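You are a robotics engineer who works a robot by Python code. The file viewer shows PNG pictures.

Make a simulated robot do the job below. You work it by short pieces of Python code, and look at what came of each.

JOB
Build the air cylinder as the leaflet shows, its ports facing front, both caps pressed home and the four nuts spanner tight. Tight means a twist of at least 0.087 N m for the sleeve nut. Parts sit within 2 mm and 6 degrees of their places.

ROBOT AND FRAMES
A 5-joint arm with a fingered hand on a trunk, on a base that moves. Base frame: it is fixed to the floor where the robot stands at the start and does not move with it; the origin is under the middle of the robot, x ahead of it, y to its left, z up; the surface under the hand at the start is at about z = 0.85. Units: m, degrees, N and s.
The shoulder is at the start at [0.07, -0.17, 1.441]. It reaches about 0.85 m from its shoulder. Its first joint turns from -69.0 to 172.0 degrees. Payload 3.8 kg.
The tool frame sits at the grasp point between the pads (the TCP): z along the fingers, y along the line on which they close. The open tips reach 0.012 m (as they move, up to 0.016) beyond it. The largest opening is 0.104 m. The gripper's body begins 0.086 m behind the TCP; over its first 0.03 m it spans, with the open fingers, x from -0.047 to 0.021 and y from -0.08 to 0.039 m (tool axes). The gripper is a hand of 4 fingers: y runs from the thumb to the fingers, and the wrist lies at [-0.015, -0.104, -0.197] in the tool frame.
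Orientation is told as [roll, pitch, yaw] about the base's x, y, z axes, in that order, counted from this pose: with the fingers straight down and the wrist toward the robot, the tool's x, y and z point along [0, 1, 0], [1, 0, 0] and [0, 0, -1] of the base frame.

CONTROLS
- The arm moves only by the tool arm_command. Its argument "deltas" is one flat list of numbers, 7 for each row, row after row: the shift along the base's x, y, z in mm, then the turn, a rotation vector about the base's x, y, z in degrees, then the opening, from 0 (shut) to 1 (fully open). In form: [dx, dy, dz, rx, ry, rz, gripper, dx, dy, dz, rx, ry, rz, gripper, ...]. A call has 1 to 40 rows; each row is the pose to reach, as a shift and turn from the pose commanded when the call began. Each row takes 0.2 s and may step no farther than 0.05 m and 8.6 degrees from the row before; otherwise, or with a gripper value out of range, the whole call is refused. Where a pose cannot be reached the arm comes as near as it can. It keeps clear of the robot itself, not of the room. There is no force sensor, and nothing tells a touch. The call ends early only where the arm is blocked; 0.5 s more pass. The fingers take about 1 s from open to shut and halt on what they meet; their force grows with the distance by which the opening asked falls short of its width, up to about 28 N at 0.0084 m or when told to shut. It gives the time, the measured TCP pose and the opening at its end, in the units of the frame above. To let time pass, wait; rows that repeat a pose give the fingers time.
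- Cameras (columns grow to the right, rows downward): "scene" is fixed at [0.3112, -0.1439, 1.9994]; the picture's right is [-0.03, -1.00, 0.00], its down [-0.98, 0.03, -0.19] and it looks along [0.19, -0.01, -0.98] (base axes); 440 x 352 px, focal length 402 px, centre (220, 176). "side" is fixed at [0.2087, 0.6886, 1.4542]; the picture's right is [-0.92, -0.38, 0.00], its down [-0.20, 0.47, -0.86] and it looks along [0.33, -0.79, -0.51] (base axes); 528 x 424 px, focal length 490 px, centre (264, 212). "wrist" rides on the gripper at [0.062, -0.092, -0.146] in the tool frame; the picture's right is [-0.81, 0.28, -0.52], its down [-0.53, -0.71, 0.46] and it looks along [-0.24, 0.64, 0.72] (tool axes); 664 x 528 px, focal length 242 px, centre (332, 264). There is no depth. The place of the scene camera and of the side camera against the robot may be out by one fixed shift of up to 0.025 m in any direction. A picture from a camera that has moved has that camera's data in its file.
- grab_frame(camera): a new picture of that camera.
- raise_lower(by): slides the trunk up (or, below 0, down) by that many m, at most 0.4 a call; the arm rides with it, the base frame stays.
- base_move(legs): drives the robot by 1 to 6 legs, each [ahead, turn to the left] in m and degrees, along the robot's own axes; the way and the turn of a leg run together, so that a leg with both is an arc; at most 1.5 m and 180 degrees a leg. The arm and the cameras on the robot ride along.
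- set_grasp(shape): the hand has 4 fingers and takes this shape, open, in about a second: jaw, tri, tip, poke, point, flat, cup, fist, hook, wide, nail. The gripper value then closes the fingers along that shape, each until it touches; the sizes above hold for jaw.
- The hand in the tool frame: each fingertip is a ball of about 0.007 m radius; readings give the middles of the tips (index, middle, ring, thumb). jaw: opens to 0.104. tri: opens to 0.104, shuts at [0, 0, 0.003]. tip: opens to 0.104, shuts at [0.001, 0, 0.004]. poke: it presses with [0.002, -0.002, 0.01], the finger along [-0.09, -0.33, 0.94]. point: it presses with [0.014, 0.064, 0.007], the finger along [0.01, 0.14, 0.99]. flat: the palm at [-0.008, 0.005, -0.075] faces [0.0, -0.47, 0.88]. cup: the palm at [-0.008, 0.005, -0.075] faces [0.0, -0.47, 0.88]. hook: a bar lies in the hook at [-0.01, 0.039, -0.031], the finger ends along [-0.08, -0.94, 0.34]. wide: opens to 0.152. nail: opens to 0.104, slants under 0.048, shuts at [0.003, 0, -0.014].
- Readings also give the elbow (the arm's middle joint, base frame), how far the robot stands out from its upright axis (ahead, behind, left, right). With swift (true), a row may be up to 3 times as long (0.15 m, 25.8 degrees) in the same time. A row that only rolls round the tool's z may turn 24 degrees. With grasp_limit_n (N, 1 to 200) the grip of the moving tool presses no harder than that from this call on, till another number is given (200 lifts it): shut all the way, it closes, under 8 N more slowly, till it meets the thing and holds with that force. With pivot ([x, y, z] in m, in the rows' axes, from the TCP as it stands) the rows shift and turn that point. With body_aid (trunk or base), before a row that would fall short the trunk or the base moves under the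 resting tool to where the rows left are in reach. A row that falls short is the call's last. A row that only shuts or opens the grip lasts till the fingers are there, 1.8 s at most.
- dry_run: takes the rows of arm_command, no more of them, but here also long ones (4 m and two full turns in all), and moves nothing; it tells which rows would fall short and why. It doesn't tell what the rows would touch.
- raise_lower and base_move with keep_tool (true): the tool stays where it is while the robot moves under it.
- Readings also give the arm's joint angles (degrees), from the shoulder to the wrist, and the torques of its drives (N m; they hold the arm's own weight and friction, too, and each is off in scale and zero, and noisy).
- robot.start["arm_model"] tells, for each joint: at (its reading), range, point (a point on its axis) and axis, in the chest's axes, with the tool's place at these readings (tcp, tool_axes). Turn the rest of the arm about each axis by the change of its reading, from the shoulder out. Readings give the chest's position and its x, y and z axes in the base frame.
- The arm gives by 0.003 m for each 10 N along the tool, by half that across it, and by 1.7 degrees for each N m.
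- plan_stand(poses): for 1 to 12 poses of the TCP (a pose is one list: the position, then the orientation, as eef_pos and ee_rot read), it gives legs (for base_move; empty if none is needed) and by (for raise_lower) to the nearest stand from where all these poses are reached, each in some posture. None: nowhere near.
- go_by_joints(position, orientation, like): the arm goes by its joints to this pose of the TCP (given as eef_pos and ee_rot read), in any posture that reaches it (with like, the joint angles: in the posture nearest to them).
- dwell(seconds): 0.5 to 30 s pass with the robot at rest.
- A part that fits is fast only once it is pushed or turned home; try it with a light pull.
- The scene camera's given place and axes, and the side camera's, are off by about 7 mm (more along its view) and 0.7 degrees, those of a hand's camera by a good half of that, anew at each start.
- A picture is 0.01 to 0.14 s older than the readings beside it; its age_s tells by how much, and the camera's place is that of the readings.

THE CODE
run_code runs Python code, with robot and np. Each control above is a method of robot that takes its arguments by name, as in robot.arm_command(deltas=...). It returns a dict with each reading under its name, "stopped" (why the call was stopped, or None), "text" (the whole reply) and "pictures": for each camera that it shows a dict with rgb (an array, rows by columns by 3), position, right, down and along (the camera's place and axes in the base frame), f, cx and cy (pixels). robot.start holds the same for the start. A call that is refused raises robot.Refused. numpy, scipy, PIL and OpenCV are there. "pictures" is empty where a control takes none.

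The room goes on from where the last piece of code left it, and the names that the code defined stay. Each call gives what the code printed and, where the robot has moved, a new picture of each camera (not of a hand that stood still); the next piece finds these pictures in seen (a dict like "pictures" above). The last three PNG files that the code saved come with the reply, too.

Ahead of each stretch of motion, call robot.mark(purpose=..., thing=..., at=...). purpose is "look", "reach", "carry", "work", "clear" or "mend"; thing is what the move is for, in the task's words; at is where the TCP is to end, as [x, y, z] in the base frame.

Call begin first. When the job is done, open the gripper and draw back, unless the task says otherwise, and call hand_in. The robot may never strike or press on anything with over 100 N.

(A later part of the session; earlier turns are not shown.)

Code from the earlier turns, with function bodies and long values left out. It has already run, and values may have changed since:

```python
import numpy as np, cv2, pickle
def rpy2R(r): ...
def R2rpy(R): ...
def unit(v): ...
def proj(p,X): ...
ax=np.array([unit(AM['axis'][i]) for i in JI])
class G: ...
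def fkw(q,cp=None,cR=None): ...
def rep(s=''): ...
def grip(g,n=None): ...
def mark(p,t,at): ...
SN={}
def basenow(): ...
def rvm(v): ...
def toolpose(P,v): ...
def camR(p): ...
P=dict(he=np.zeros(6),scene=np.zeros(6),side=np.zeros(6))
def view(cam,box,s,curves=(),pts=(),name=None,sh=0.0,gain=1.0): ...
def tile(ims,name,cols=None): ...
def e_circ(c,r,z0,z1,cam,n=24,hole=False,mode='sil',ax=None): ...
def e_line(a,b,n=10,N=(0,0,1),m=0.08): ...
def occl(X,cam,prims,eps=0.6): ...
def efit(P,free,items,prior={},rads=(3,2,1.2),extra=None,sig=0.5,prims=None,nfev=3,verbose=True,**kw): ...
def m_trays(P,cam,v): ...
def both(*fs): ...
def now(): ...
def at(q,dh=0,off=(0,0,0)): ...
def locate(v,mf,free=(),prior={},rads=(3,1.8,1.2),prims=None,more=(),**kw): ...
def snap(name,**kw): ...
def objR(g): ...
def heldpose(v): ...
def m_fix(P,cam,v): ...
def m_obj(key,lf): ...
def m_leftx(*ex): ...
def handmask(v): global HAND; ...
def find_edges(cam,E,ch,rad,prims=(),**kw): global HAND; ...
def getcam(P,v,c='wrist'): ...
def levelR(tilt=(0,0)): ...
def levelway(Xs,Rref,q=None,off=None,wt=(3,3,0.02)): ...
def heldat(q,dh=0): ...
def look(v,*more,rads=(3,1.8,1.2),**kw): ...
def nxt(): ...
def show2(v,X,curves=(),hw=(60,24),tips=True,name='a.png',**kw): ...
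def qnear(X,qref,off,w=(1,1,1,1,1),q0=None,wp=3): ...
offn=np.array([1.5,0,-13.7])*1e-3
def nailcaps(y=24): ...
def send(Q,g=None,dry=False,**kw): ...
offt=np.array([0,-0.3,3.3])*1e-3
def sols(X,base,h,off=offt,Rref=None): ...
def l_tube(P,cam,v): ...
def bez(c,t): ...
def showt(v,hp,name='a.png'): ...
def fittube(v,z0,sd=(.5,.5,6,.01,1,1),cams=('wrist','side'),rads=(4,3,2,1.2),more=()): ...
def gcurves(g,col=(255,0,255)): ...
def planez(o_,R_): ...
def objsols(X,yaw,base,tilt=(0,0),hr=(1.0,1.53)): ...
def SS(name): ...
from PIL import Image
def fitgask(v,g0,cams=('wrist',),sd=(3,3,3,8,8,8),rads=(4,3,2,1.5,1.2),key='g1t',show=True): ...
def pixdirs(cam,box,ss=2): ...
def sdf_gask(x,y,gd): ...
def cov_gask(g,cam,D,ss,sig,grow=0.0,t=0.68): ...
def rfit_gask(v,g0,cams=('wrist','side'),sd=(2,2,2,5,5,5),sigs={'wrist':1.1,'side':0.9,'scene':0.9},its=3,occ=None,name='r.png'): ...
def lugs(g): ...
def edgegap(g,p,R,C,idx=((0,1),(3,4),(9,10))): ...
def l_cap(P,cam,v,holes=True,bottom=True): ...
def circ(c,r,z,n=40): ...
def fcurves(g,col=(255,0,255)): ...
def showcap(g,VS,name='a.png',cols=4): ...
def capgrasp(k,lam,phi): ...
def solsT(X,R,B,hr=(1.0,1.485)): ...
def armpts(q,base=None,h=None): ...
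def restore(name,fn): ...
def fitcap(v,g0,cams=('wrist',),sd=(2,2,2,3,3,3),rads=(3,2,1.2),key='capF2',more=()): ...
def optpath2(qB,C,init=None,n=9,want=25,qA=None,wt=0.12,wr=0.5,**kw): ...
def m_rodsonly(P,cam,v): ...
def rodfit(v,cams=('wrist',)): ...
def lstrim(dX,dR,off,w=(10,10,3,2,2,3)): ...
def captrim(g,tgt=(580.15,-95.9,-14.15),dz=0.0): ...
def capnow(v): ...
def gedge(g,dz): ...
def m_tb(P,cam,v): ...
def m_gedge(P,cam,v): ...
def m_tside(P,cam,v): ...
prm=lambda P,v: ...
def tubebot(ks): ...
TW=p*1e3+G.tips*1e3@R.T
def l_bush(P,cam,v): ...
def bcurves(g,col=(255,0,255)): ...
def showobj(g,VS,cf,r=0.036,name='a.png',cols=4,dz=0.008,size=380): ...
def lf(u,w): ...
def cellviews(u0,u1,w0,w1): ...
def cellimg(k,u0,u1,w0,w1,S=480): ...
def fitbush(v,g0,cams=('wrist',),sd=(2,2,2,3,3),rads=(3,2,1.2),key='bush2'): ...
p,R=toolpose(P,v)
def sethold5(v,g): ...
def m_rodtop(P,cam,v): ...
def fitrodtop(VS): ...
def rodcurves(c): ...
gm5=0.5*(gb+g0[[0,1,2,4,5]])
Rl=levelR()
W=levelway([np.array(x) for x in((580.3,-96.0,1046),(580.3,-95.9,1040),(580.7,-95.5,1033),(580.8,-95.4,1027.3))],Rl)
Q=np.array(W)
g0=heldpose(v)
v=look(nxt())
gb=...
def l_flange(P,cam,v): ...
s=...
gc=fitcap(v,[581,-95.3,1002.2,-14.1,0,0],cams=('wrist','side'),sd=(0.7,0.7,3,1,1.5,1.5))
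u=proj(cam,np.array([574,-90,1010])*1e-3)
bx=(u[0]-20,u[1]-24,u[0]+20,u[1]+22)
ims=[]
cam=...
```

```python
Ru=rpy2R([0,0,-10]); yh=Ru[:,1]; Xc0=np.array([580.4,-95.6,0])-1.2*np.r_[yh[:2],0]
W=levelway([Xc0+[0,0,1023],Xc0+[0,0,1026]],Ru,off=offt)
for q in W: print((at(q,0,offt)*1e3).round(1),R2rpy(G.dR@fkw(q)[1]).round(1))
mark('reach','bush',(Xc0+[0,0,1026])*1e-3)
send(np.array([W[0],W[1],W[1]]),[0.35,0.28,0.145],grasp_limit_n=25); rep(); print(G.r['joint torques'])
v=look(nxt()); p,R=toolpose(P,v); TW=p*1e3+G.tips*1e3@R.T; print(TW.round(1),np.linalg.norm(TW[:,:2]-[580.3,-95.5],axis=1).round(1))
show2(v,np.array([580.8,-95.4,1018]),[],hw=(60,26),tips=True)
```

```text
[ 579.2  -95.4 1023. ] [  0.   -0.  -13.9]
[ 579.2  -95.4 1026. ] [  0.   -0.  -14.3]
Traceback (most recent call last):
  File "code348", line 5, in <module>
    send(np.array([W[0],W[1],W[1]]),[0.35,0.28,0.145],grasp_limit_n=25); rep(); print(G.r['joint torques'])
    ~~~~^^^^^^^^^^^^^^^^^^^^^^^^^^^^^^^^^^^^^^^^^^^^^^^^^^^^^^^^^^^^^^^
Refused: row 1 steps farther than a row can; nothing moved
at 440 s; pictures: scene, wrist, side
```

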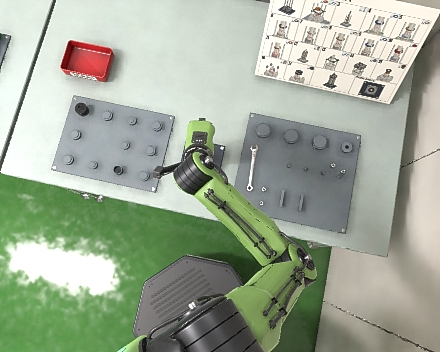

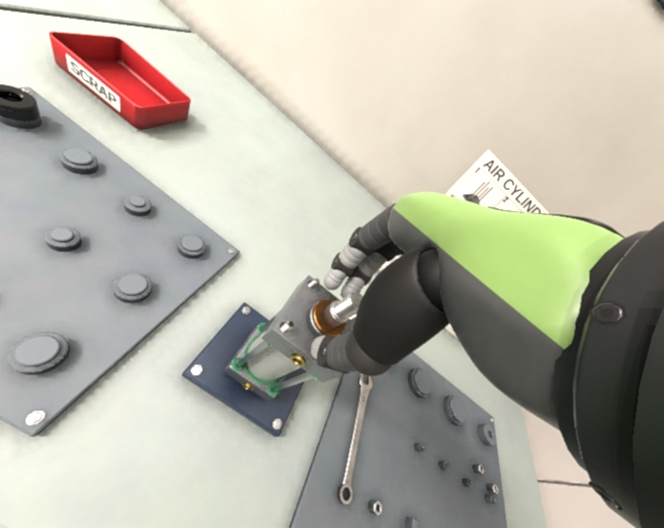

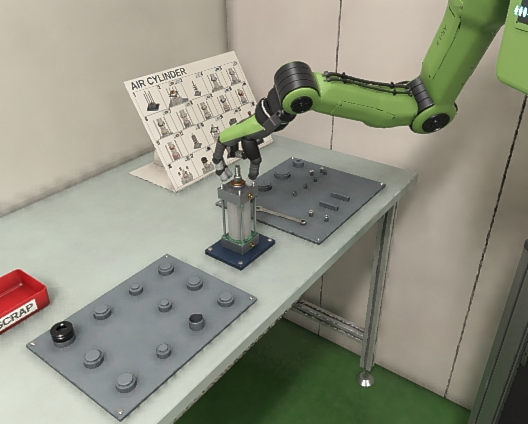

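```python
qa=qnear(Xc0+[0,0,1023],0.5*(G.q+W[1]),offt); print((at(qa,0,offt)*1e3).round(1))
if np.linalg.norm(at(qa,0,offt)*1e3-(Xc0+[0,0,1023]))>2.5: qa=0.5*(G.q+W[1]); print((at(qa,0,offt)*1e3).round(1))
send(np.array([qa,W[1],W[1]]),[0.35,0.28,0.145],grasp_limit_n=25); rep(); print(G.r['joint torques'])
v=look(nxt()); p,R=toolpose(P,v); TW=p*1e3+G.tips*1e3@R.T; print(TW.round(1),np.linalg.norm(TW[:,:2]-[580.3,-95.5],axis=1).round(1))
show2(v,np.array([580.8,-95.4,1018]),[],hw=(60,26),tips=True)
```

```text
[ 579.2  -95.4 1023. ]
 t442.2 p [ 0.5797 -0.0951  1.0287] rpy [ -0.1   0.3 -14.3] w0.0152 h1.4400 base [ 0.0284 -0.0216 31.8   ] | meas-model mm [ 0.8 -0.6  2.1] deg [-0.2  0.3  0.1]
[8.76, 6.44, 1.18, 6.8, 0.06, 0.29, 0.01]
n 196 med|r| 0.10
s217 [ 0.25 -0.21 -0.16 -0.   -0.02 -0.03] +- [0.18 0.12 0.16 0.03 0.06 0.03]
corr mm [ 0.59 -1.01  1.85] deg [-0.2   0.26  0.07]
[[ 593.5  -90.6 1025.7]
 [ 587.9 -106.5 1025. ]
 [ 566.8 -118.  1089.6]
 [ 568.   -92.6 1026.4]] [14.  13.4 26.3 12.6]
at 442 s; pictures: scene, wrist, side, a.png
```

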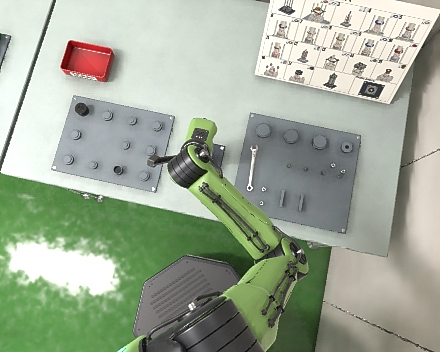

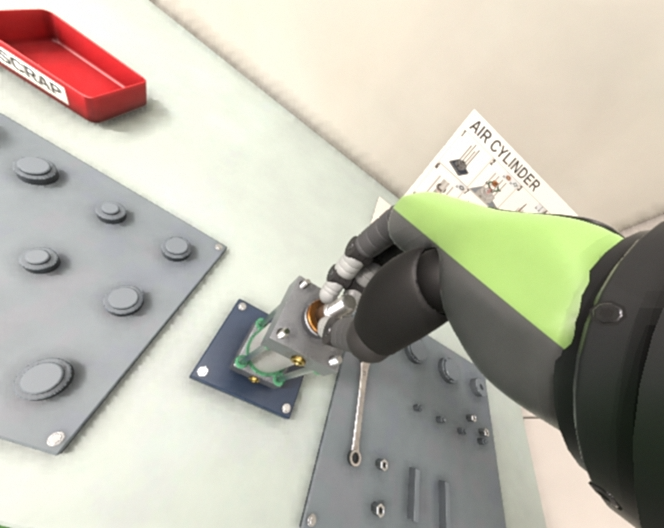

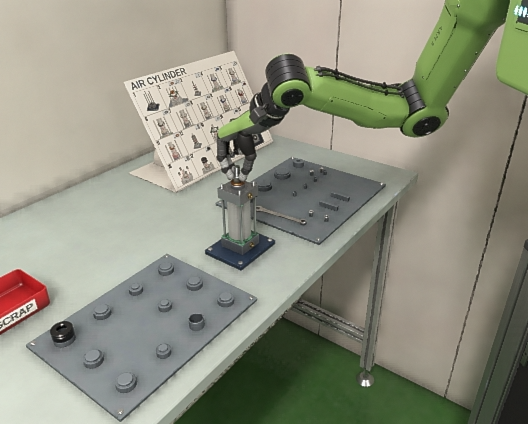

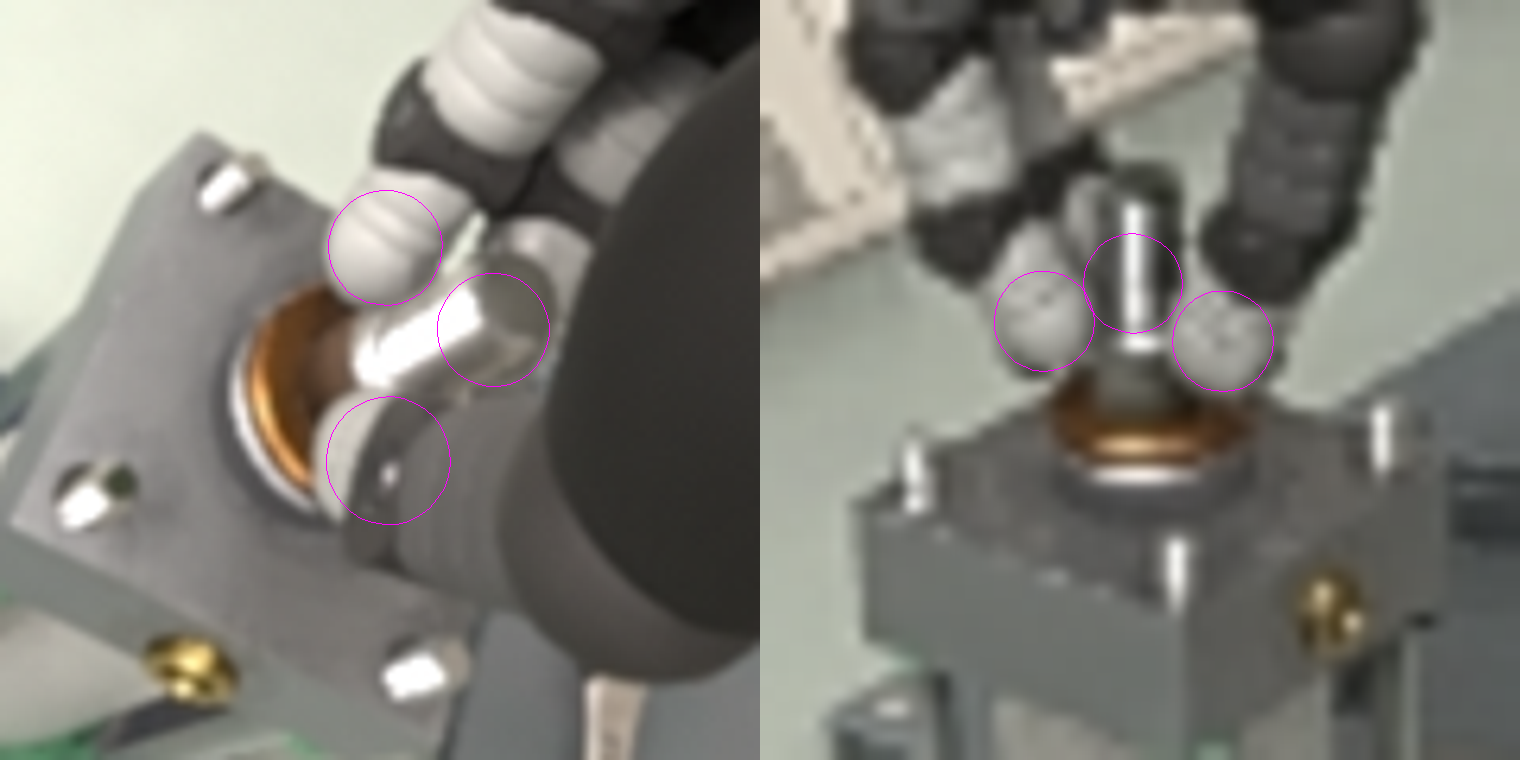

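```python
W=levelway([Xc0+[0,0,z] for z in(1021.5,1017,1013)],now()[1],off=offt)
mark('work','bush',at(W[-1]))
send(np.array(W)); rep(); print(G.r['joint torques'],G.r['stopped'])
v=nxt(); o=snap(v); o['built']=1; locate(v,both(m_trays,m_fix,m_leftx(*G.skip))); p,R=toolpose(P,v); TW=p*1e3+G.tips*1e3@R.T; print(TW.round(1),np.linalg.norm(TW[:,:2]-[580.3,-95.5],axis=1).round(1))
ims=[]
for k in('s217',v):
    cam=getcam(P,k); u=proj(cam,np.array([574,-90,1010])*1e-3); ims.append(view(cam,(u[0]-25,u[1]-28,u[0]+25,u[1]+26),14,sh=0.5))
tile(ims,'a.png')
ims=[]
for k in('s217',v):
    cam=getcam(P,k,'side'); u=proj(cam,np.array([580,-95,1012])*1e-3); ims.append(view(cam,(u[0]-20,u[1]-16,u[0]+20,u[1]+16),18,sh=0.5))
tile(ims,'b.png')
```

```text
t443.3 p [ 0.5805 -0.0945  1.0243] rpy [ -0.1  -0.3 -12.6] w0.0152 h1.4400 base [ 0.0284 -0.0216 31.8   ] | meas-model mm [ 1.6 -0.   9.8] deg [-0.3 -0.3  0.2]
[2.3, 3.19, 1.22, 2.37, 0.07, -0.41, -0.04] None
n 207 med|r| 0.09
s218 [ 0.07 -0.52 -1.18 -0.01  0.05 -0.09] +- [0.17 0.11 0.15 0.03 0.05 0.03]
[[ 594.7  -89.6 1019.9]
 [ 589.2 -106.4 1020.4]
 [ 567.1 -118.6 1080.8]
 [ 565.   -92.2 1020. ]] [15.6 14.1 26.6 15.6]
at 443 s; pictures: scene, wrist, side, a.png, b.png
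```

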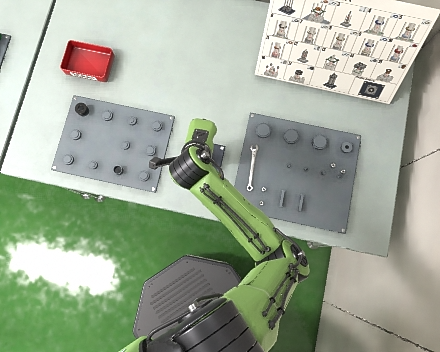

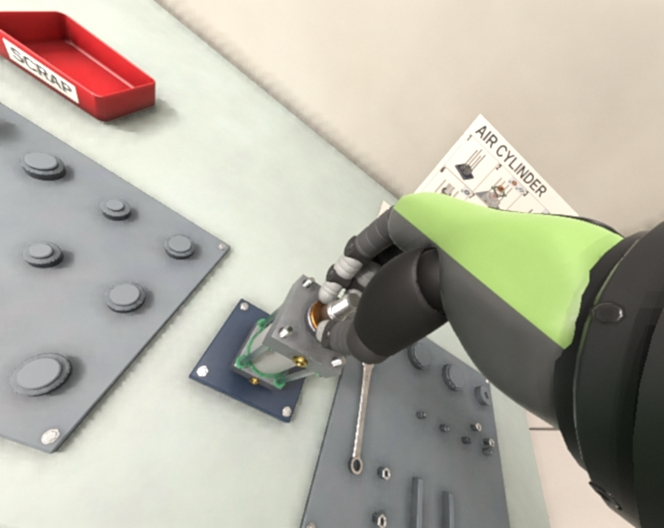

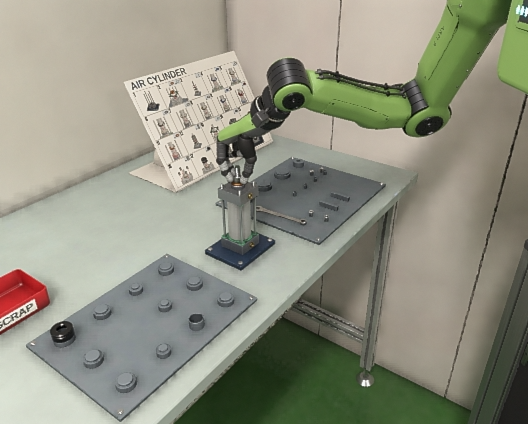

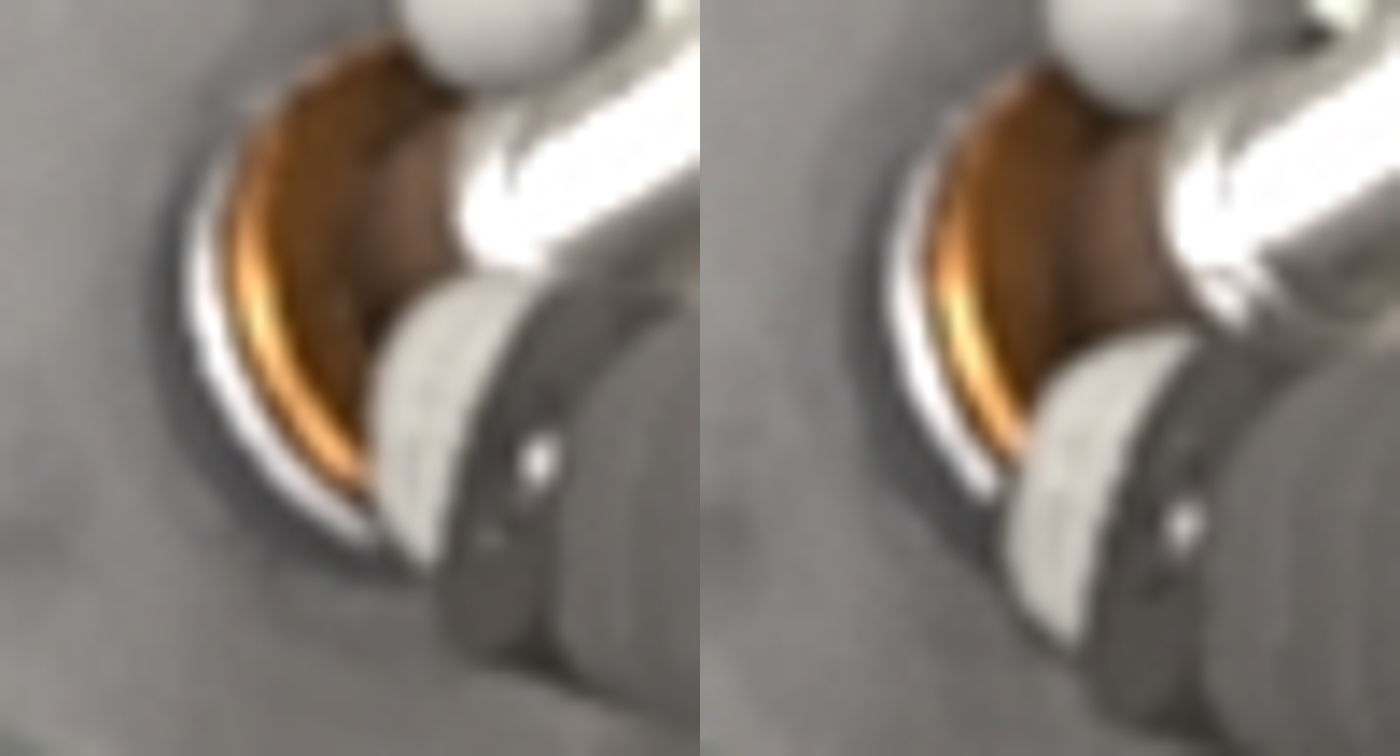

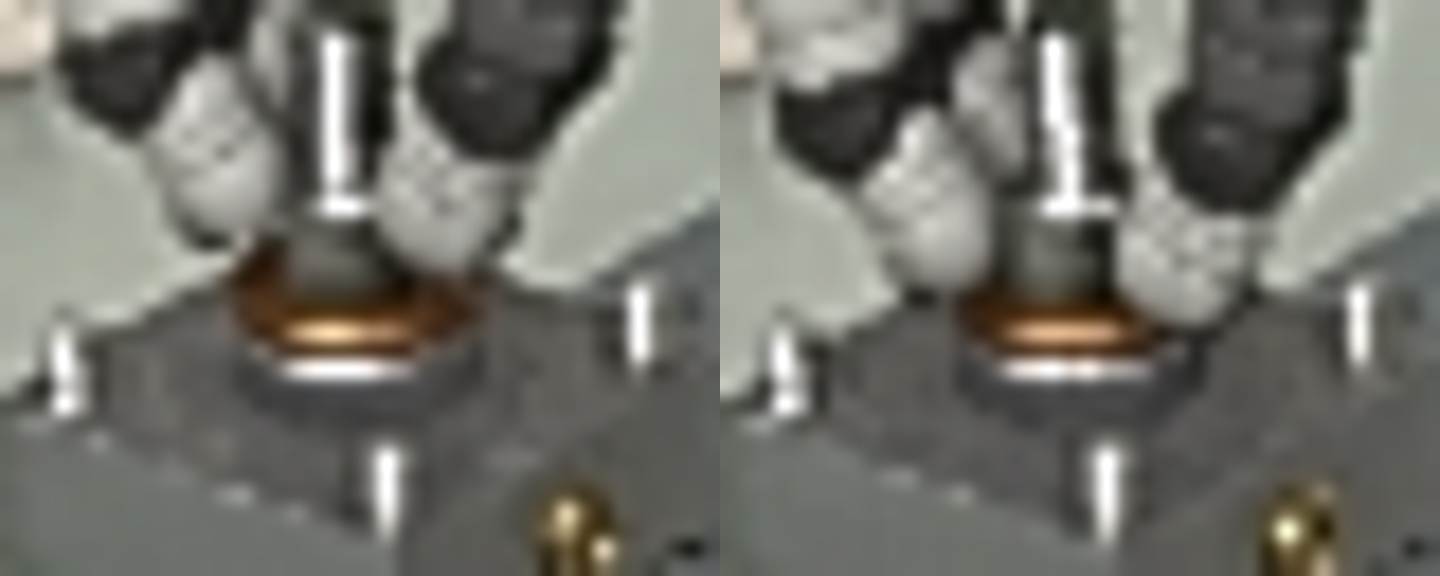

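```python
import matplotlib; matplotlib.use('Agg'); import matplotlib.pyplot as plt
def zprof(k,c,ctr,r,near,zs,daz=0,tilt=(0,0)):
    cam=getcam(P,k,c); d=cam['position']*1e3-ctr; az=np.arctan2(d[1],d[0])+(0 if near else np.pi); out=0; Rr=rvm(np.array([*tilt,0.]))
    for a in az+np.radians(daz+np.array([-8,0,8])):
        X=ctr+np.stack([r*np.cos(a)+0*zs,r*np.sin(a)+0*zs,zs],1)@Rr.T; u=(proj(cam,X*1e-3)-0.5).astype(np.float32)
        out=out+cv2.remap(cam['rgb'].astype(np.float32),u[None,:,0],u[None,:,1],cv2.INTER_CUBIC)[0]/3
    return out
zs=np.arange(-14,5,0.1); fig,ax=plt.subplots(2,3,figsize=(15,9))
g213=np.array([580.44,-95.16,1077.94]); g214=np.array([580.45,-96.7,1047.3])
for a,(k,c,ctr,r,near,t,ti) in zip(ax.ravel(),[('s213','wrist',g213,8.5,False,'inner far wall, held',(2.4,0.9)),('s213','wrist',g213,13.8,True,'outer, held',(2.4,0.9)),('s214','side',g214,13.8,True,'outer side, held',(0,0)),('s216','wrist',np.array([580.8,-95.2,1014]),13.9,True,'seated wrist',(0,0)),('s218','wrist',np.array([580.8,-95.2,1014]),13.9,True,'pressed wrist',(0,0)),('s218','side',np.array([580.8,-95.2,1014]),13.9,True,'pressed side',(0,0))]):
    pr=zprof(k,c,ctr,r,near,zs,tilt=ti)
    for i,cc in enumerate('rgb'): a.plot(zs,pr[:,i],cc)
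    a.set_title(t); a.grid(); a.set_xticks(range(-14,5,1))
plt.tight_layout(); plt.savefig('a.png',dpi=95); plt.close()
```

```text
Traceback (most recent call last):
  File "code351", line 1, in <module>
    import matplotlib; matplotlib.use('Agg'); import matplotlib.pyplot as plt
    ^^^^^^^^^^^^^^^^^
ModuleNotFoundError: No module named 'matplotlib'
at 443 s; pictures: none, as the robot has not moved
```

```python
from PIL import ImageDraw
def plot(xs,Y,title='',size=(500,380),yr=(0,260),step=1,cols=((255,0,0),(0,160,0),(0,0,255),(0,0,0))):
    im=Image.new('RGB',size,'white'); d=ImageDraw.Draw(im); fx=lambda x:20+(x-xs[0])/(xs[-1]-xs[0])*(size[0]-30); fy=lambda y:size[1]-20-(y-yr[0])/(yr[1]-yr[0])*(size[1]-40)
    for x in np.arange(np.ceil(xs[0]/step)*step,xs[-1],step): d.line([(fx(x),15),(fx(x),size[1]-20)],fill=(220,220,220)); d.text((fx(x)-6,size[1]-15),'%g'%x,fill=0)
    Y=np.asarray(Y).reshape(len(xs),-1)
    for i in range(Y.shape[1]): d.line([(fx(x),fy(y)) for x,y in zip(xs,Y[:,i])],fill=cols[i%4],width=2)
    d.text((25,2),title,fill=0); return im
def zprof(k,c,ctr,r,near,zs,daz=0,tilt=(0,0)):
    cam=getcam(P,k,c); d=cam['position']*1e3-ctr; az=np.arctan2(d[1],d[0])+(0 if near else np.pi); out=0; Rr=rvm(np.array([*tilt,0.]))
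    for a in az+np.radians(daz+np.array([-8,0,8])):
        X=ctr+np.stack([r*np.cos(a)+0*zs,r*np.sin(a)+0*zs,zs],1)@Rr.T; u=(proj(cam,X*1e-3)-0.5).astype(np.float32)
        out=out+cv2.remap(cam['rgb'].astype(np.float32),u[None,:,0],u[None,:,1],cv2.INTER_CUBIC)[0]/3
    return out
zs=np.arange(-14,5,0.1)
g213=np.array([580.44,-95.16,1077.94]); g214=np.array([580.45,-96.7,1047.3]); c14=np.array([580.8,-95.2,1014])
tile([plot(zs,zprof(k,c,ctr,r,near,zs,tilt=ti),t) for k,c,ctr,r,near,t,ti in [('s213','wrist',g213,8.5,False,'inner far wall, held',(2.4,0.9)),('s213','wrist',g213,13.8,True,'outer, held',(2.4,0.9)),('s214','side',g214,13.8,True,'outer side, held',(0,0)),('s216','wrist',c14,13.9,True,'seated wrist',(0,0)),('s218','wrist',c14,13.9,True,'pressed wrist',(0,0)),('s218','side',c14,13.9,True,'pressed side',(0,0))]],'a.png',cols=3)
```

```text
at 443 s; pictures: a.png
```

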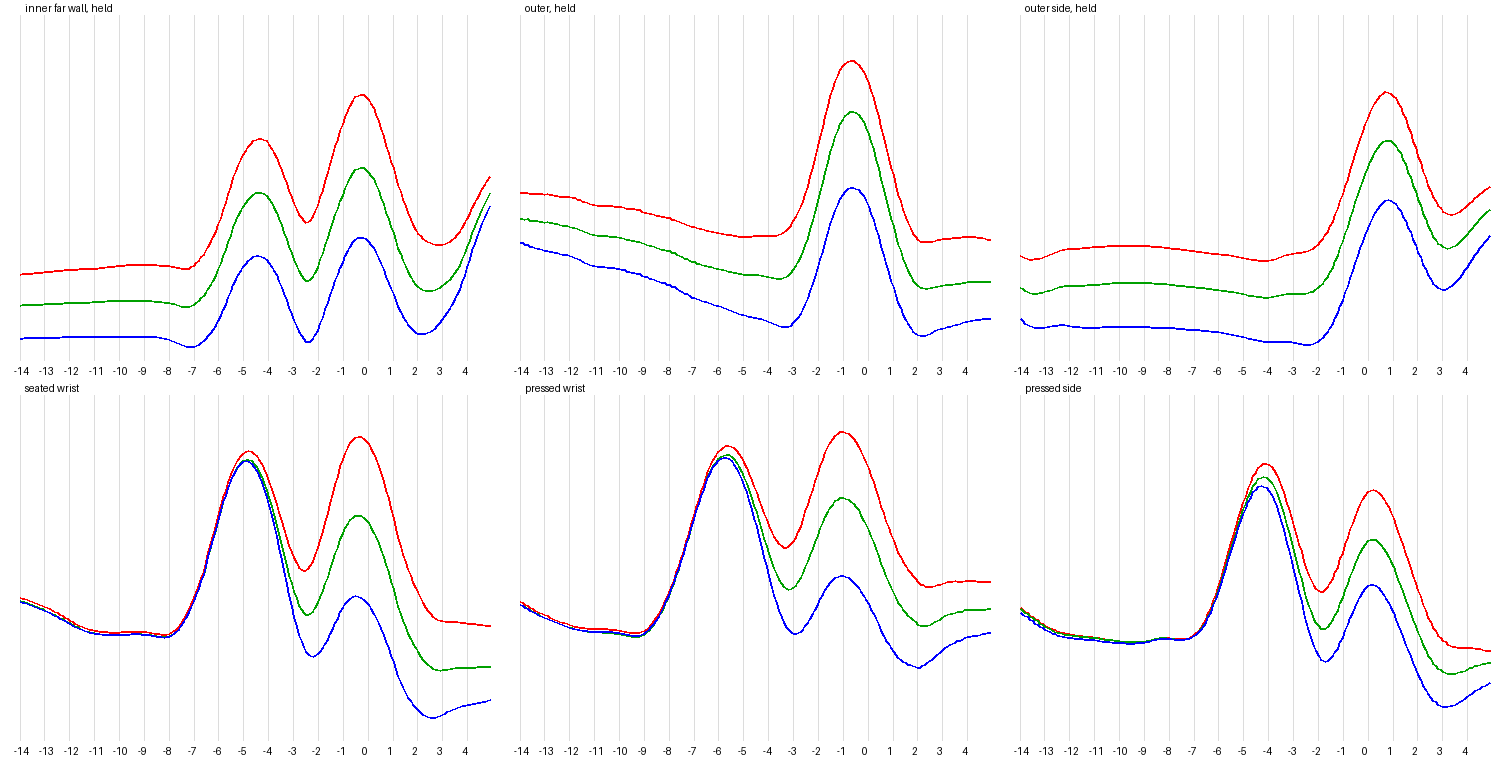

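```python
P['d_bush'][1]=3.0
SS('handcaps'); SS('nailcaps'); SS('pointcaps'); print(offn)
for c in nailcaps(12): print(np.round(c[0],1),np.round(c[1],1),c[2])
seen_={}
for l in G.log:
    if l['shape'] in('nail','tip','poke','point'):
        seen_[(l['shape'],round(l['w']*200)/200)]=(np.array(l['tips'])*1e3).round(1).tolist()
for k in sorted(seen_): print(k,seen_[k])
```

```text
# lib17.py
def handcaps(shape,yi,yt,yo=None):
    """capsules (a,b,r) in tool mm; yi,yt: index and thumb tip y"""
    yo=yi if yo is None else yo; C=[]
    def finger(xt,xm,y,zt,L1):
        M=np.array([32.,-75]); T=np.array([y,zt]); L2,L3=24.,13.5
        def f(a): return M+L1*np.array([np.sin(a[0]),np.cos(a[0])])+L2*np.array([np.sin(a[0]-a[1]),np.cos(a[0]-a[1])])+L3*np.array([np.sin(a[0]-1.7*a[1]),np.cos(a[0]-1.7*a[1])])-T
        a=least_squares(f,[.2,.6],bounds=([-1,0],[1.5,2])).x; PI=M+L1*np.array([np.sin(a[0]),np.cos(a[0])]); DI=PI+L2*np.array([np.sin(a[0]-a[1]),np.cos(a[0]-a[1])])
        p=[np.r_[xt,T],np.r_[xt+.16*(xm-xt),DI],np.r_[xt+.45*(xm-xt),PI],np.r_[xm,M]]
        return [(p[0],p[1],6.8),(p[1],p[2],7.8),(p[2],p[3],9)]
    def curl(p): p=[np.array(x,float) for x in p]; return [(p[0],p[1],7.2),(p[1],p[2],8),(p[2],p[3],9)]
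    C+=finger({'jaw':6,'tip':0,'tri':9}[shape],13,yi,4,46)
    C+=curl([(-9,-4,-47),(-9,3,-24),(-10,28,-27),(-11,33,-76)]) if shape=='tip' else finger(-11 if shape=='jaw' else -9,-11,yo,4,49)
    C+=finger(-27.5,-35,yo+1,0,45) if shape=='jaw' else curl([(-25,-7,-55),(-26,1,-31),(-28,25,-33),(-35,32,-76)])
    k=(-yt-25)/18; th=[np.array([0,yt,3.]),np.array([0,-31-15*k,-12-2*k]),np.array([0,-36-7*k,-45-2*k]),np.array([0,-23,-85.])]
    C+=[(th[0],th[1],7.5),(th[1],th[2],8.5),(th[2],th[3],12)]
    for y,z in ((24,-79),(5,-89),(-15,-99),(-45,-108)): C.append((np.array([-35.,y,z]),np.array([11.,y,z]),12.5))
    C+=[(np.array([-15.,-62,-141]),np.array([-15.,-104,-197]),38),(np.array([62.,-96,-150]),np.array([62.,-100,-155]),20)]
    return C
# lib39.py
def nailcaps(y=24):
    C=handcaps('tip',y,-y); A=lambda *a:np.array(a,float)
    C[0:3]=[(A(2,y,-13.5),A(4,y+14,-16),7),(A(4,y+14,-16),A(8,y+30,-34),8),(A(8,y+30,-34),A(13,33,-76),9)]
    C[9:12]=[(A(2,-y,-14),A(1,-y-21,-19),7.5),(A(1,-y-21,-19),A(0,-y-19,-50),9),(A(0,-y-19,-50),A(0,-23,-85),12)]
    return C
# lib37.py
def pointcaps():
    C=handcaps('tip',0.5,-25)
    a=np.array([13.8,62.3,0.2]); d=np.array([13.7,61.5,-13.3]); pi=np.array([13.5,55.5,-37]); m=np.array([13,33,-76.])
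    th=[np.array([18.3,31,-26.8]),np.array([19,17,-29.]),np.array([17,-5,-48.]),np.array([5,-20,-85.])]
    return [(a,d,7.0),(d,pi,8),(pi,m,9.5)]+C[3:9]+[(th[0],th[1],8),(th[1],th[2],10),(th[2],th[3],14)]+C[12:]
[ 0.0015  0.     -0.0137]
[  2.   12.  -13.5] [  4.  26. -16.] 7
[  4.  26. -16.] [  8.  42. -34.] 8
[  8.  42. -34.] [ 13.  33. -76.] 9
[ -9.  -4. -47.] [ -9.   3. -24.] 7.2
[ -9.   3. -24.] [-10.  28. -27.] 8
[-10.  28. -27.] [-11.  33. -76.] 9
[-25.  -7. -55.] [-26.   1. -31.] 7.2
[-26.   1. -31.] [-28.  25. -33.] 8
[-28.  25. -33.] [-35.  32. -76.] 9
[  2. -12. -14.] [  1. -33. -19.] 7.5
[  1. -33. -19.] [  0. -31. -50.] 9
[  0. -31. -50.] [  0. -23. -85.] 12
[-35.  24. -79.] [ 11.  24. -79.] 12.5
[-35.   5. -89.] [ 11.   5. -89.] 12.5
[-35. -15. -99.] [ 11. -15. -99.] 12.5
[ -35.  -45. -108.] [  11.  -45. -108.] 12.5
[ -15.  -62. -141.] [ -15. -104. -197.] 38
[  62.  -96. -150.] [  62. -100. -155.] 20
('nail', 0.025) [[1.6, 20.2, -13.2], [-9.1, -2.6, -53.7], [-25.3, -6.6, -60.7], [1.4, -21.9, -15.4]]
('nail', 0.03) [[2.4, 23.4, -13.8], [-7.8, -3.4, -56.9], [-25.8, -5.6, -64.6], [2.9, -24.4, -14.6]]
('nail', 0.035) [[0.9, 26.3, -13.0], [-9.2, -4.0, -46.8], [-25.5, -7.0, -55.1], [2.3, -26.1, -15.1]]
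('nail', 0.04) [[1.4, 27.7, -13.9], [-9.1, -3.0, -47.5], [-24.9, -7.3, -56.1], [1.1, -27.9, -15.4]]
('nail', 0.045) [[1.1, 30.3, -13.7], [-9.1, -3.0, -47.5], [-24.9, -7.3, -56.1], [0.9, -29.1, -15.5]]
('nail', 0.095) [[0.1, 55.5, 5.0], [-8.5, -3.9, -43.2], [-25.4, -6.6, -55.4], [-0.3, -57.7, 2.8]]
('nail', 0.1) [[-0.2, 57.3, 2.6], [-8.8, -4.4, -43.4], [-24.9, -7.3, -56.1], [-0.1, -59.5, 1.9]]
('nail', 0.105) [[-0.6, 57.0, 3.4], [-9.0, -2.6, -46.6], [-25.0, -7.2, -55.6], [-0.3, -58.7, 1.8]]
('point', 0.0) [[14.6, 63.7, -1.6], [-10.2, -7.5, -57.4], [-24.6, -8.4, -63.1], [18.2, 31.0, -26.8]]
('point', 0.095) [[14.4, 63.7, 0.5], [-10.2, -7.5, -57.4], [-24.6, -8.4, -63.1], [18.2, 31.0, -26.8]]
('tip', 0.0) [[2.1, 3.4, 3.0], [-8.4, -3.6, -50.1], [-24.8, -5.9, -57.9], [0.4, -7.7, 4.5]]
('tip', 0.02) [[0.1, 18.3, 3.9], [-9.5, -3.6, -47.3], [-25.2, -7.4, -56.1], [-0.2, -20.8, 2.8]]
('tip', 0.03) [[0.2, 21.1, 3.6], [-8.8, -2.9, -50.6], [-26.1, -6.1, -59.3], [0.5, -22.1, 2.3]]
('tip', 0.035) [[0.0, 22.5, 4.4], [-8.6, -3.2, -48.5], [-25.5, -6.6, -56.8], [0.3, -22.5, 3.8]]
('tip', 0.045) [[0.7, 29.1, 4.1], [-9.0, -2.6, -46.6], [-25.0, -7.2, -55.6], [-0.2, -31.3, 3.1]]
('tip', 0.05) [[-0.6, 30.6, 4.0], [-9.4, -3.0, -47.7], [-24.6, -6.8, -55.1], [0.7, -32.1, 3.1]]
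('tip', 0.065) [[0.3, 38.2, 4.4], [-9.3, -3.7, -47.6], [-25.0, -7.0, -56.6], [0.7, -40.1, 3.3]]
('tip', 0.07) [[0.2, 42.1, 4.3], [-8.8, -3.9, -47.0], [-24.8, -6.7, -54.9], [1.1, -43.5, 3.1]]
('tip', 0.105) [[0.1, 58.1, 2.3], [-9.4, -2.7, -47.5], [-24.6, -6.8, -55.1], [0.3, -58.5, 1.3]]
at 443 s; pictures: none, as the robot has not moved
```

```python
src='''
def hexpts(r,yaw,z): a=np.radians(yaw+30+60*np.arange(7)); return np.stack([r*np.cos(a),r*np.sin(a),0*a+z],1)
def l_nut(P,cam,v):
    """origin at the middle of the top; flats face +-x"""
    af,Hn,ri=P['d_nut']; V=hexpts(af/np.sqrt(3),0,0); c=cam['position']*1e3; o=[]; face=[]
    for i in range(6):
        N=unit(V[i]+V[i+1]); f=(c-V[i])@N>0; face.append(f); o.append((e_line(V[i],V[i+1],3,N,0.25),None))
        if f: o.append((e_line(V[i]-[0,0,Hn],V[i+1]-[0,0,Hn],3,N,0.25),None))
    for i in range(6):
        if face[i]!=face[i-1]: o.append((e_line(V[i]-[0,0,Hn],V[i],5,unit(V[i]),0.2),None))
    o.append((e_circ((0,0),ri,0,0,cam,10,True,'top'),'lum'))
    return o
def ncurves(g,col=(255,0,255)):
    af,Hn,ri=P['d_nut']; V=hexpts(af/np.sqrt(3),0,0)
    return [((g[:3]+l@objR(g).T)*1e-3,col) for l in [V,V-[0,0,Hn],circ0((0,0),ri,0,20)]+[np.array([x,x-[0,0,Hn]]) for x in V[:6]]]
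def bestviews(X,n=8,mg=-15):
    X=np.array(X)*1e-3; L_=[]
    for k in SN:
        try:
            cam=getcam(P,k); c=(X-cam['position'])@camR(cam); u=proj(cam,X)
            if c[2]>0 and 15<u[0]<649 and 15<u[1]<513 and cv2.pointPolygonTest(handmask(k),(float(u[0]),float(u[1])),True)<mg: L_.append((round(float(c[2]),3),k))
        except Exception as e: pass
    return sorted(L_)[:n]
'''
open('lib50.py','w').write(src); exec(src)
P['d_nut']=np.array([10,12,2.8])
N0={'A':(439,-264),'B':(478,-272),'C':(542,-478),'D':(523,-505)}; ims=[]
for n,xy in N0.items():
    bv=bestviews([*xy,868],6); print(n,bv)
    for d,k in bv[:6]:
        cam=getcam(P,k); u=proj(cam,np.array([*xy,866])*1e-3); hw=max(8,int(242*0.018/d)); ims.append(view(cam,(u[0]-hw,u[1]-hw,u[0]+hw,u[1]+hw),250/(2*hw),sh=0.6))
tile(ims,'a.png',cols=6)
Bn=basenow()
for n,xy in N0.items():
    print(n,[(h,[(int(y),q.round(0).tolist()) for y,q in sols(np.array([*xy,868]),Bn,h)]) for h in(1.30,1.36,1.42,1.48)])
```

```text
A [(0.151, 's16'), (0.151, 's17'), (0.169, 's18'), (0.169, 's19'), (0.203, 's15'), (0.259, 's0')]
B [(0.133, 's179'), (0.133, 's180'), (0.154, 's178'), (0.16, 's181'), (0.162, 's16'), (0.162, 's17')]
C [(0.176, 's168'), (0.182, 's169'), (0.203, 's196'), (0.227, 's197'), (0.233, 's57'), (0.233, 's58')]
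D [(0.161, 's168'), (0.167, 's169'), (0.176, 's195'), (0.176, 's196'), (0.2, 's197'), (0.201, 's194')]
A [(1.3, []), (1.36, [(-61, [-35.0, 42.0, 123.0, -97.0, 115.0])]), (1.42, [(-91, [-21.0, 30.0, 105.0, -105.0, 128.0]), (33, [-54.0, 58.0, 101.0, -10.0, 56.0])]), (1.48, [(-104, [-14.0, 25.0, 87.0, -100.0, 137.0]), (15, [-43.0, 40.0, 93.0, -18.0, 53.0])])]
B [(1.3, []), (1.36, [(-25, [-47.0, 59.0, 120.0, -65.0, 105.0])]), (1.42, [(-83, [-19.0, 33.0, 101.0, -100.0, 121.0]), (17, [-48.0, 56.0, 101.0, -21.0, 67.0])]), (1.48, [(-102, [-9.0, 27.0, 81.0, -98.0, 132.0]), (4, [-37.0, 41.0, 90.0, -25.0, 60.0])])]
C [(1.3, [(59, [-59.0, 81.0, 48.0, 59.0, 58.0])]), (1.36, [(32, [-53.0, 73.0, 56.0, 35.0, 72.0])]), (1.42, []), (1.48, [])]
D [(1.3, [(57, [-59.0, 79.0, 44.0, 62.0, 57.0])]), (1.36, [(32, [-53.0, 71.0, 51.0, 40.0, 70.0])]), (1.42, [(-20, [-49.0, 63.0, 68.0, -10.0, 105.0]), (-3, [-47.0, 62.0, 60.0, 7.0, 89.0])]), (1.48, [])]
at 443 s; pictures: a.png
```

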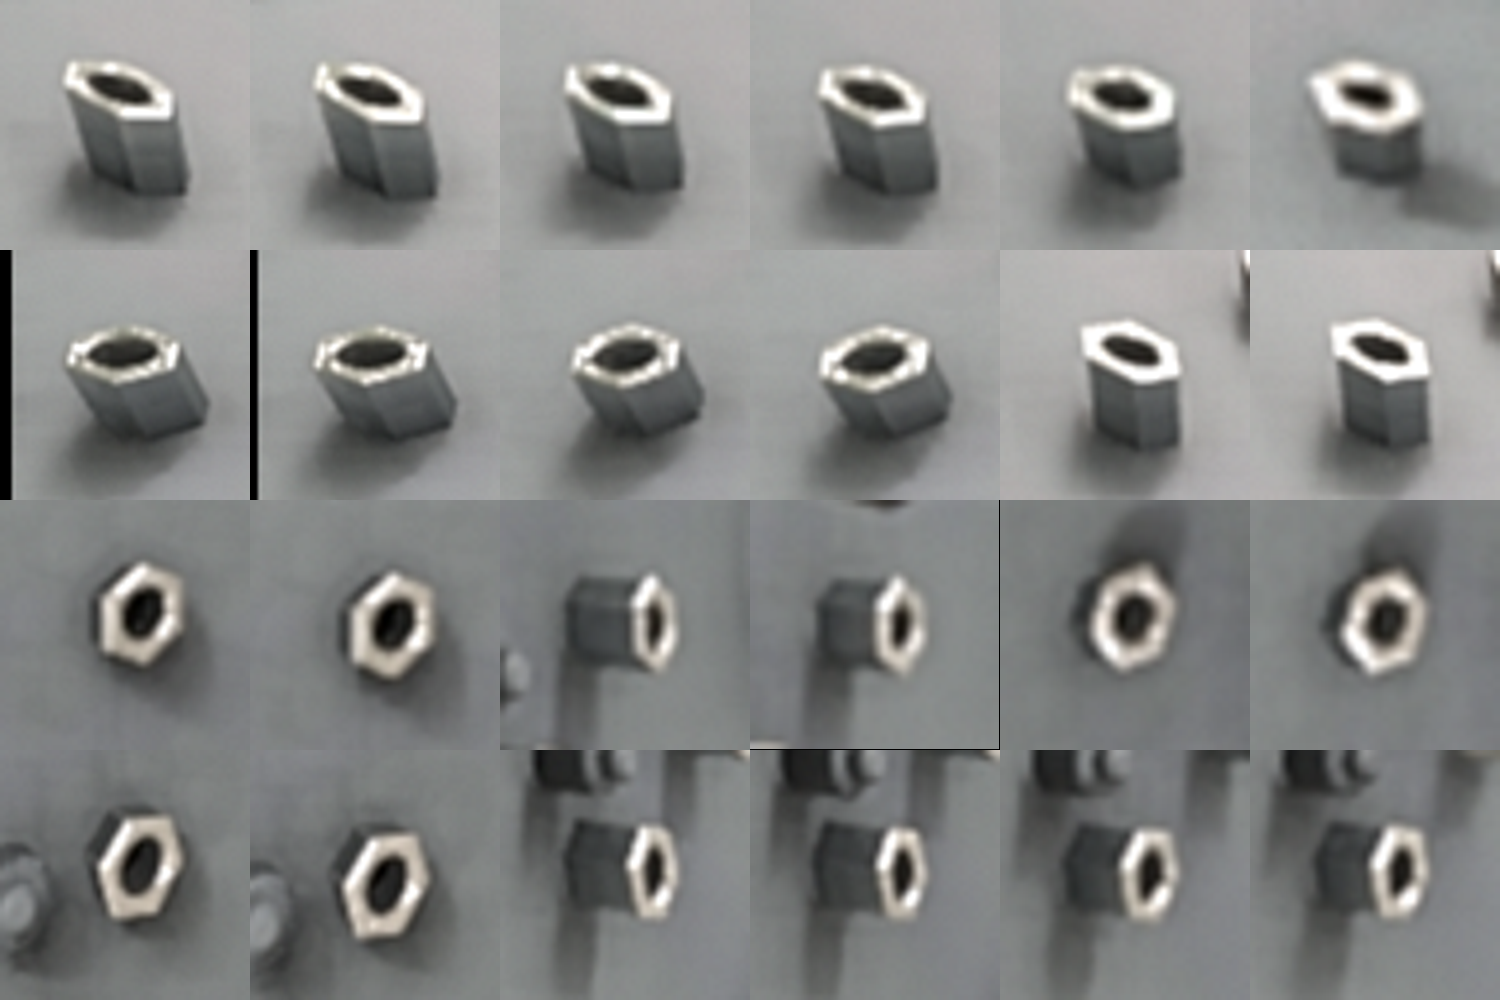

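```python
def score(key,VS,lf):
    n=0;r=[]
    for k,c in VS:
        cam=getcam(P,k,c)
        for E,ch in m_obj(key,lf)(P,cam,k):
            i,u,nn=find_edges(cam,E,ch,1.0); n+=E[3].sum()
            if len(i): r+=list(np.abs(((proj(cam,E[0][i]*1e-3)-u)*nn).sum(1)))
    return np.sum(np.exp(-np.array(r)**2/0.18))/max(n,1)
def fitnut(VS,g0,key,yaws=(0,15,30,45),sd=(2,2,1,12,0.1,0.1),rads=(3,2,1.2,1.0),dims=False):
    best=None
    for y in yaws:
        g=np.array(g0,float); g[3]+=y; P[key]=g.copy()
        try: s=efit(P,[key],[(k,c,m_obj(key,l_nut)) for k,c in VS],prior={key:(g.copy(),list(sd))},rads=rads,verbose=False)
        except Exception as e: continue
        sc=score(key,VS,l_nut)
        if best is None or sc>best[0]: best=(sc,P[key].copy(),s[key])
    P[key]=best[1]; print(key,best[1].round(2),'score %.2f'%best[0],'+-',best[2].round(2)); return best[1].copy()
NV={'A':['s16','s17','s18','s19','s15','s217','s218'],'B':['s179','s178','s181','s16','s18','s217'],'C':['s168','s169','s196','s197','s57'],'D':['s168','s169','s195','s196','s197']}
for n in 'ABCD': fitnut([(k,'wrist') for k in NV[n]],[*N0[n],871,0,0,0],'nut'+n)
sd=efit(P,['nut'+n for n in 'ABCD']+['d_nut'],[(k,'wrist',m_obj('nut'+n,l_nut)) for n in 'ABCD' for k in NV[n]],prior={**{'nut'+n:(P['nut'+n].copy(),[2,2,1,12,0.1,0.1]) for n in 'ABCD'},'d_nut':(P['d_nut'].copy(),[1,2,1])},rads=(1.5,1.0))
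print(P['d_nut'].round(2),[P['nut'+n].round(1) for n in 'ABCD'])
ims=[]
for n in 'ABCD':
    showobj(P['nut'+n],[(k,'wrist') for k in NV[n][:5]],ncurves,r=0.014,name='t.png',cols=5,dz=0.005,size=280); ims.append(Image.open('t.png').copy())
tile(ims,'a.png',cols=1)
```

```text
nutA [ 438.99 -263.1   870.39   26.42   -0.04    0.06] score 0.55 +- [0.05 0.07 0.07 0.89 0.1  0.1 ]
nutB [ 478.83 -271.51  870.06   28.53   -0.02    0.04] score 0.51 +- [0.06 0.07 0.09 1.05 0.1  0.1 ]
Traceback (most recent call last):
  File "code355", line 19, in <module>
    for n in 'ABCD': fitnut([(k,'wrist') for k in NV[n]],[*N0[n],871,0,0,0],'nut'+n)
                     ~~~~~~^^^^^^^^^^^^^^^^^^^^^^^^^^^^^^^^^^^^^^^^^^^^^^^^^^^^^^^^^
  File "code355", line 17, in fitnut
    P[key]=best[1]; print(key,best[1].round(2),'score %.2f'%best[0],'+-',best[2].round(2)); return best[1].copy()
           ~~~~^^^
TypeError: 'NoneType' object is not subscriptable
at 443 s; pictures: none, as the robot has not moved
```

```python
for k in('s57','s168','s169','s196','s197'):
    try: getcam(P,k); l_=m_obj('nutC',l_nut)(P,getcam(P,k),k); [find_edges(getcam(P,k),E,ch,2) for E,ch in l_]
    except Exception as e: print(k,repr(e))
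import traceback
try: efit(P,['nutC'],[(k,'wrist',m_obj('nutC',l_nut)) for k in NV['C']],prior={'nutC':(P['nutC'].copy(),[2,2,1,12,.1,.1])})
except Exception as e: print(repr(e))
```

```text
ValueError('operands could not be broadcast together with shapes (35,2) (44,2) ')
at 443 s; pictures: none, as the robot has not moved
```

```python
src='''
def l_nut(P,cam,v,bottom=True):
    """origin at the middle of the top; flats face +-x"""
    af,Hn,ri=P['d_nut']; V=hexpts(af/np.sqrt(3),0,0); c=cam['position']*1e3; o=[]; face=[]; fl=lambda E,f:(E[:3]+(E[3]&bool(f),),None)
    for i in range(6):
        N=unit(V[i]+V[i+1]); s=(c-V[i])@N/np.linalg.norm(c); face.append(s>0); o.append((e_line(V[i],V[i+1],3,N,0.25),None))
        o.append(fl(e_line(V[i]-[0,0,Hn],V[i+1]-[0,0,Hn],3,N,0.25),s>0.2 and bottom))
    steep=np.hypot(c[0],c[1])/np.linalg.norm(c)<0.25
    for i in range(6): o.append(fl(e_line(V[i]-[0,0,Hn],V[i],5,unit(V[i]),0.2),face[i]!=face[i-1] and not steep))
    o.append((e_circ((0,0),ri,0,0,cam,10,True,'top'),'lum'))
    return o
'''
open('lib51.py','w').write(src); exec(src)
for n in 'ABCD': fitnut([(k,'wrist') for k in NV[n]],[*N0[n],871,0,0,0],'nut'+n)
sd=efit(P,['nut'+n for n in 'ABCD']+['d_nut'],[(k,'wrist',m_obj('nut'+n,l_nut)) for n in 'ABCD' for k in NV[n]],prior={**{'nut'+n:(P['nut'+n].copy(),[2,2,1,12,0.1,0.1]) for n in 'ABCD'},'d_nut':(P['d_nut'].copy(),[1,2,1])},rads=(1.5,1.0))
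print(P['d_nut'].round(2),[P['nut'+n].round(1) for n in 'ABCD'])
ims=[]
for n in 'ABCD':
    showobj(P['nut'+n],[(k,'wrist') for k in NV[n][:5]],ncurves,r=0.014,name='t.png',cols=5,dz=0.005,size=280); ims.append(Image.open('t.png').copy())
tile(ims,'a.png',cols=1)
```

```text
nutA [ 438.99 -263.08  870.37   26.58   -0.03    0.04] score 0.55 +- [0.05 0.07 0.07 0.91 0.1  0.1 ]
nutB [ 478.86 -271.52  870.11   25.11   -0.02    0.03] score 0.52 +- [0.06 0.07 0.09 1.1  0.1  0.1 ]
nutC [ 542.96 -477.62  870.34    8.95    0.01   -0.02] score 0.42 +- [0.06 0.05 0.09 2.02 0.1  0.1 ]
nutD [ 522.76 -504.44  870.74   42.94   -0.02   -0.05] score 0.42 +- [0.07 0.04 0.08 1.23 0.1  0.1 ]
n 932 med|r| 0.29
[10.01 12.11  3.08] [array([ 439. , -263.1,  870.4,   26.7,   -0.1,    0.1]), array([ 478.8, -271.5,  870.1,   25.2,   -0.1,    0.1]), array([ 543. , -477.6,  870.4,    8.4,    0. ,   -0. ]), array([ 522.8, -504.4,  870.7,   42.9,   -0. ,   -0.1])]
at 443 s; pictures: t.png, a.png
```

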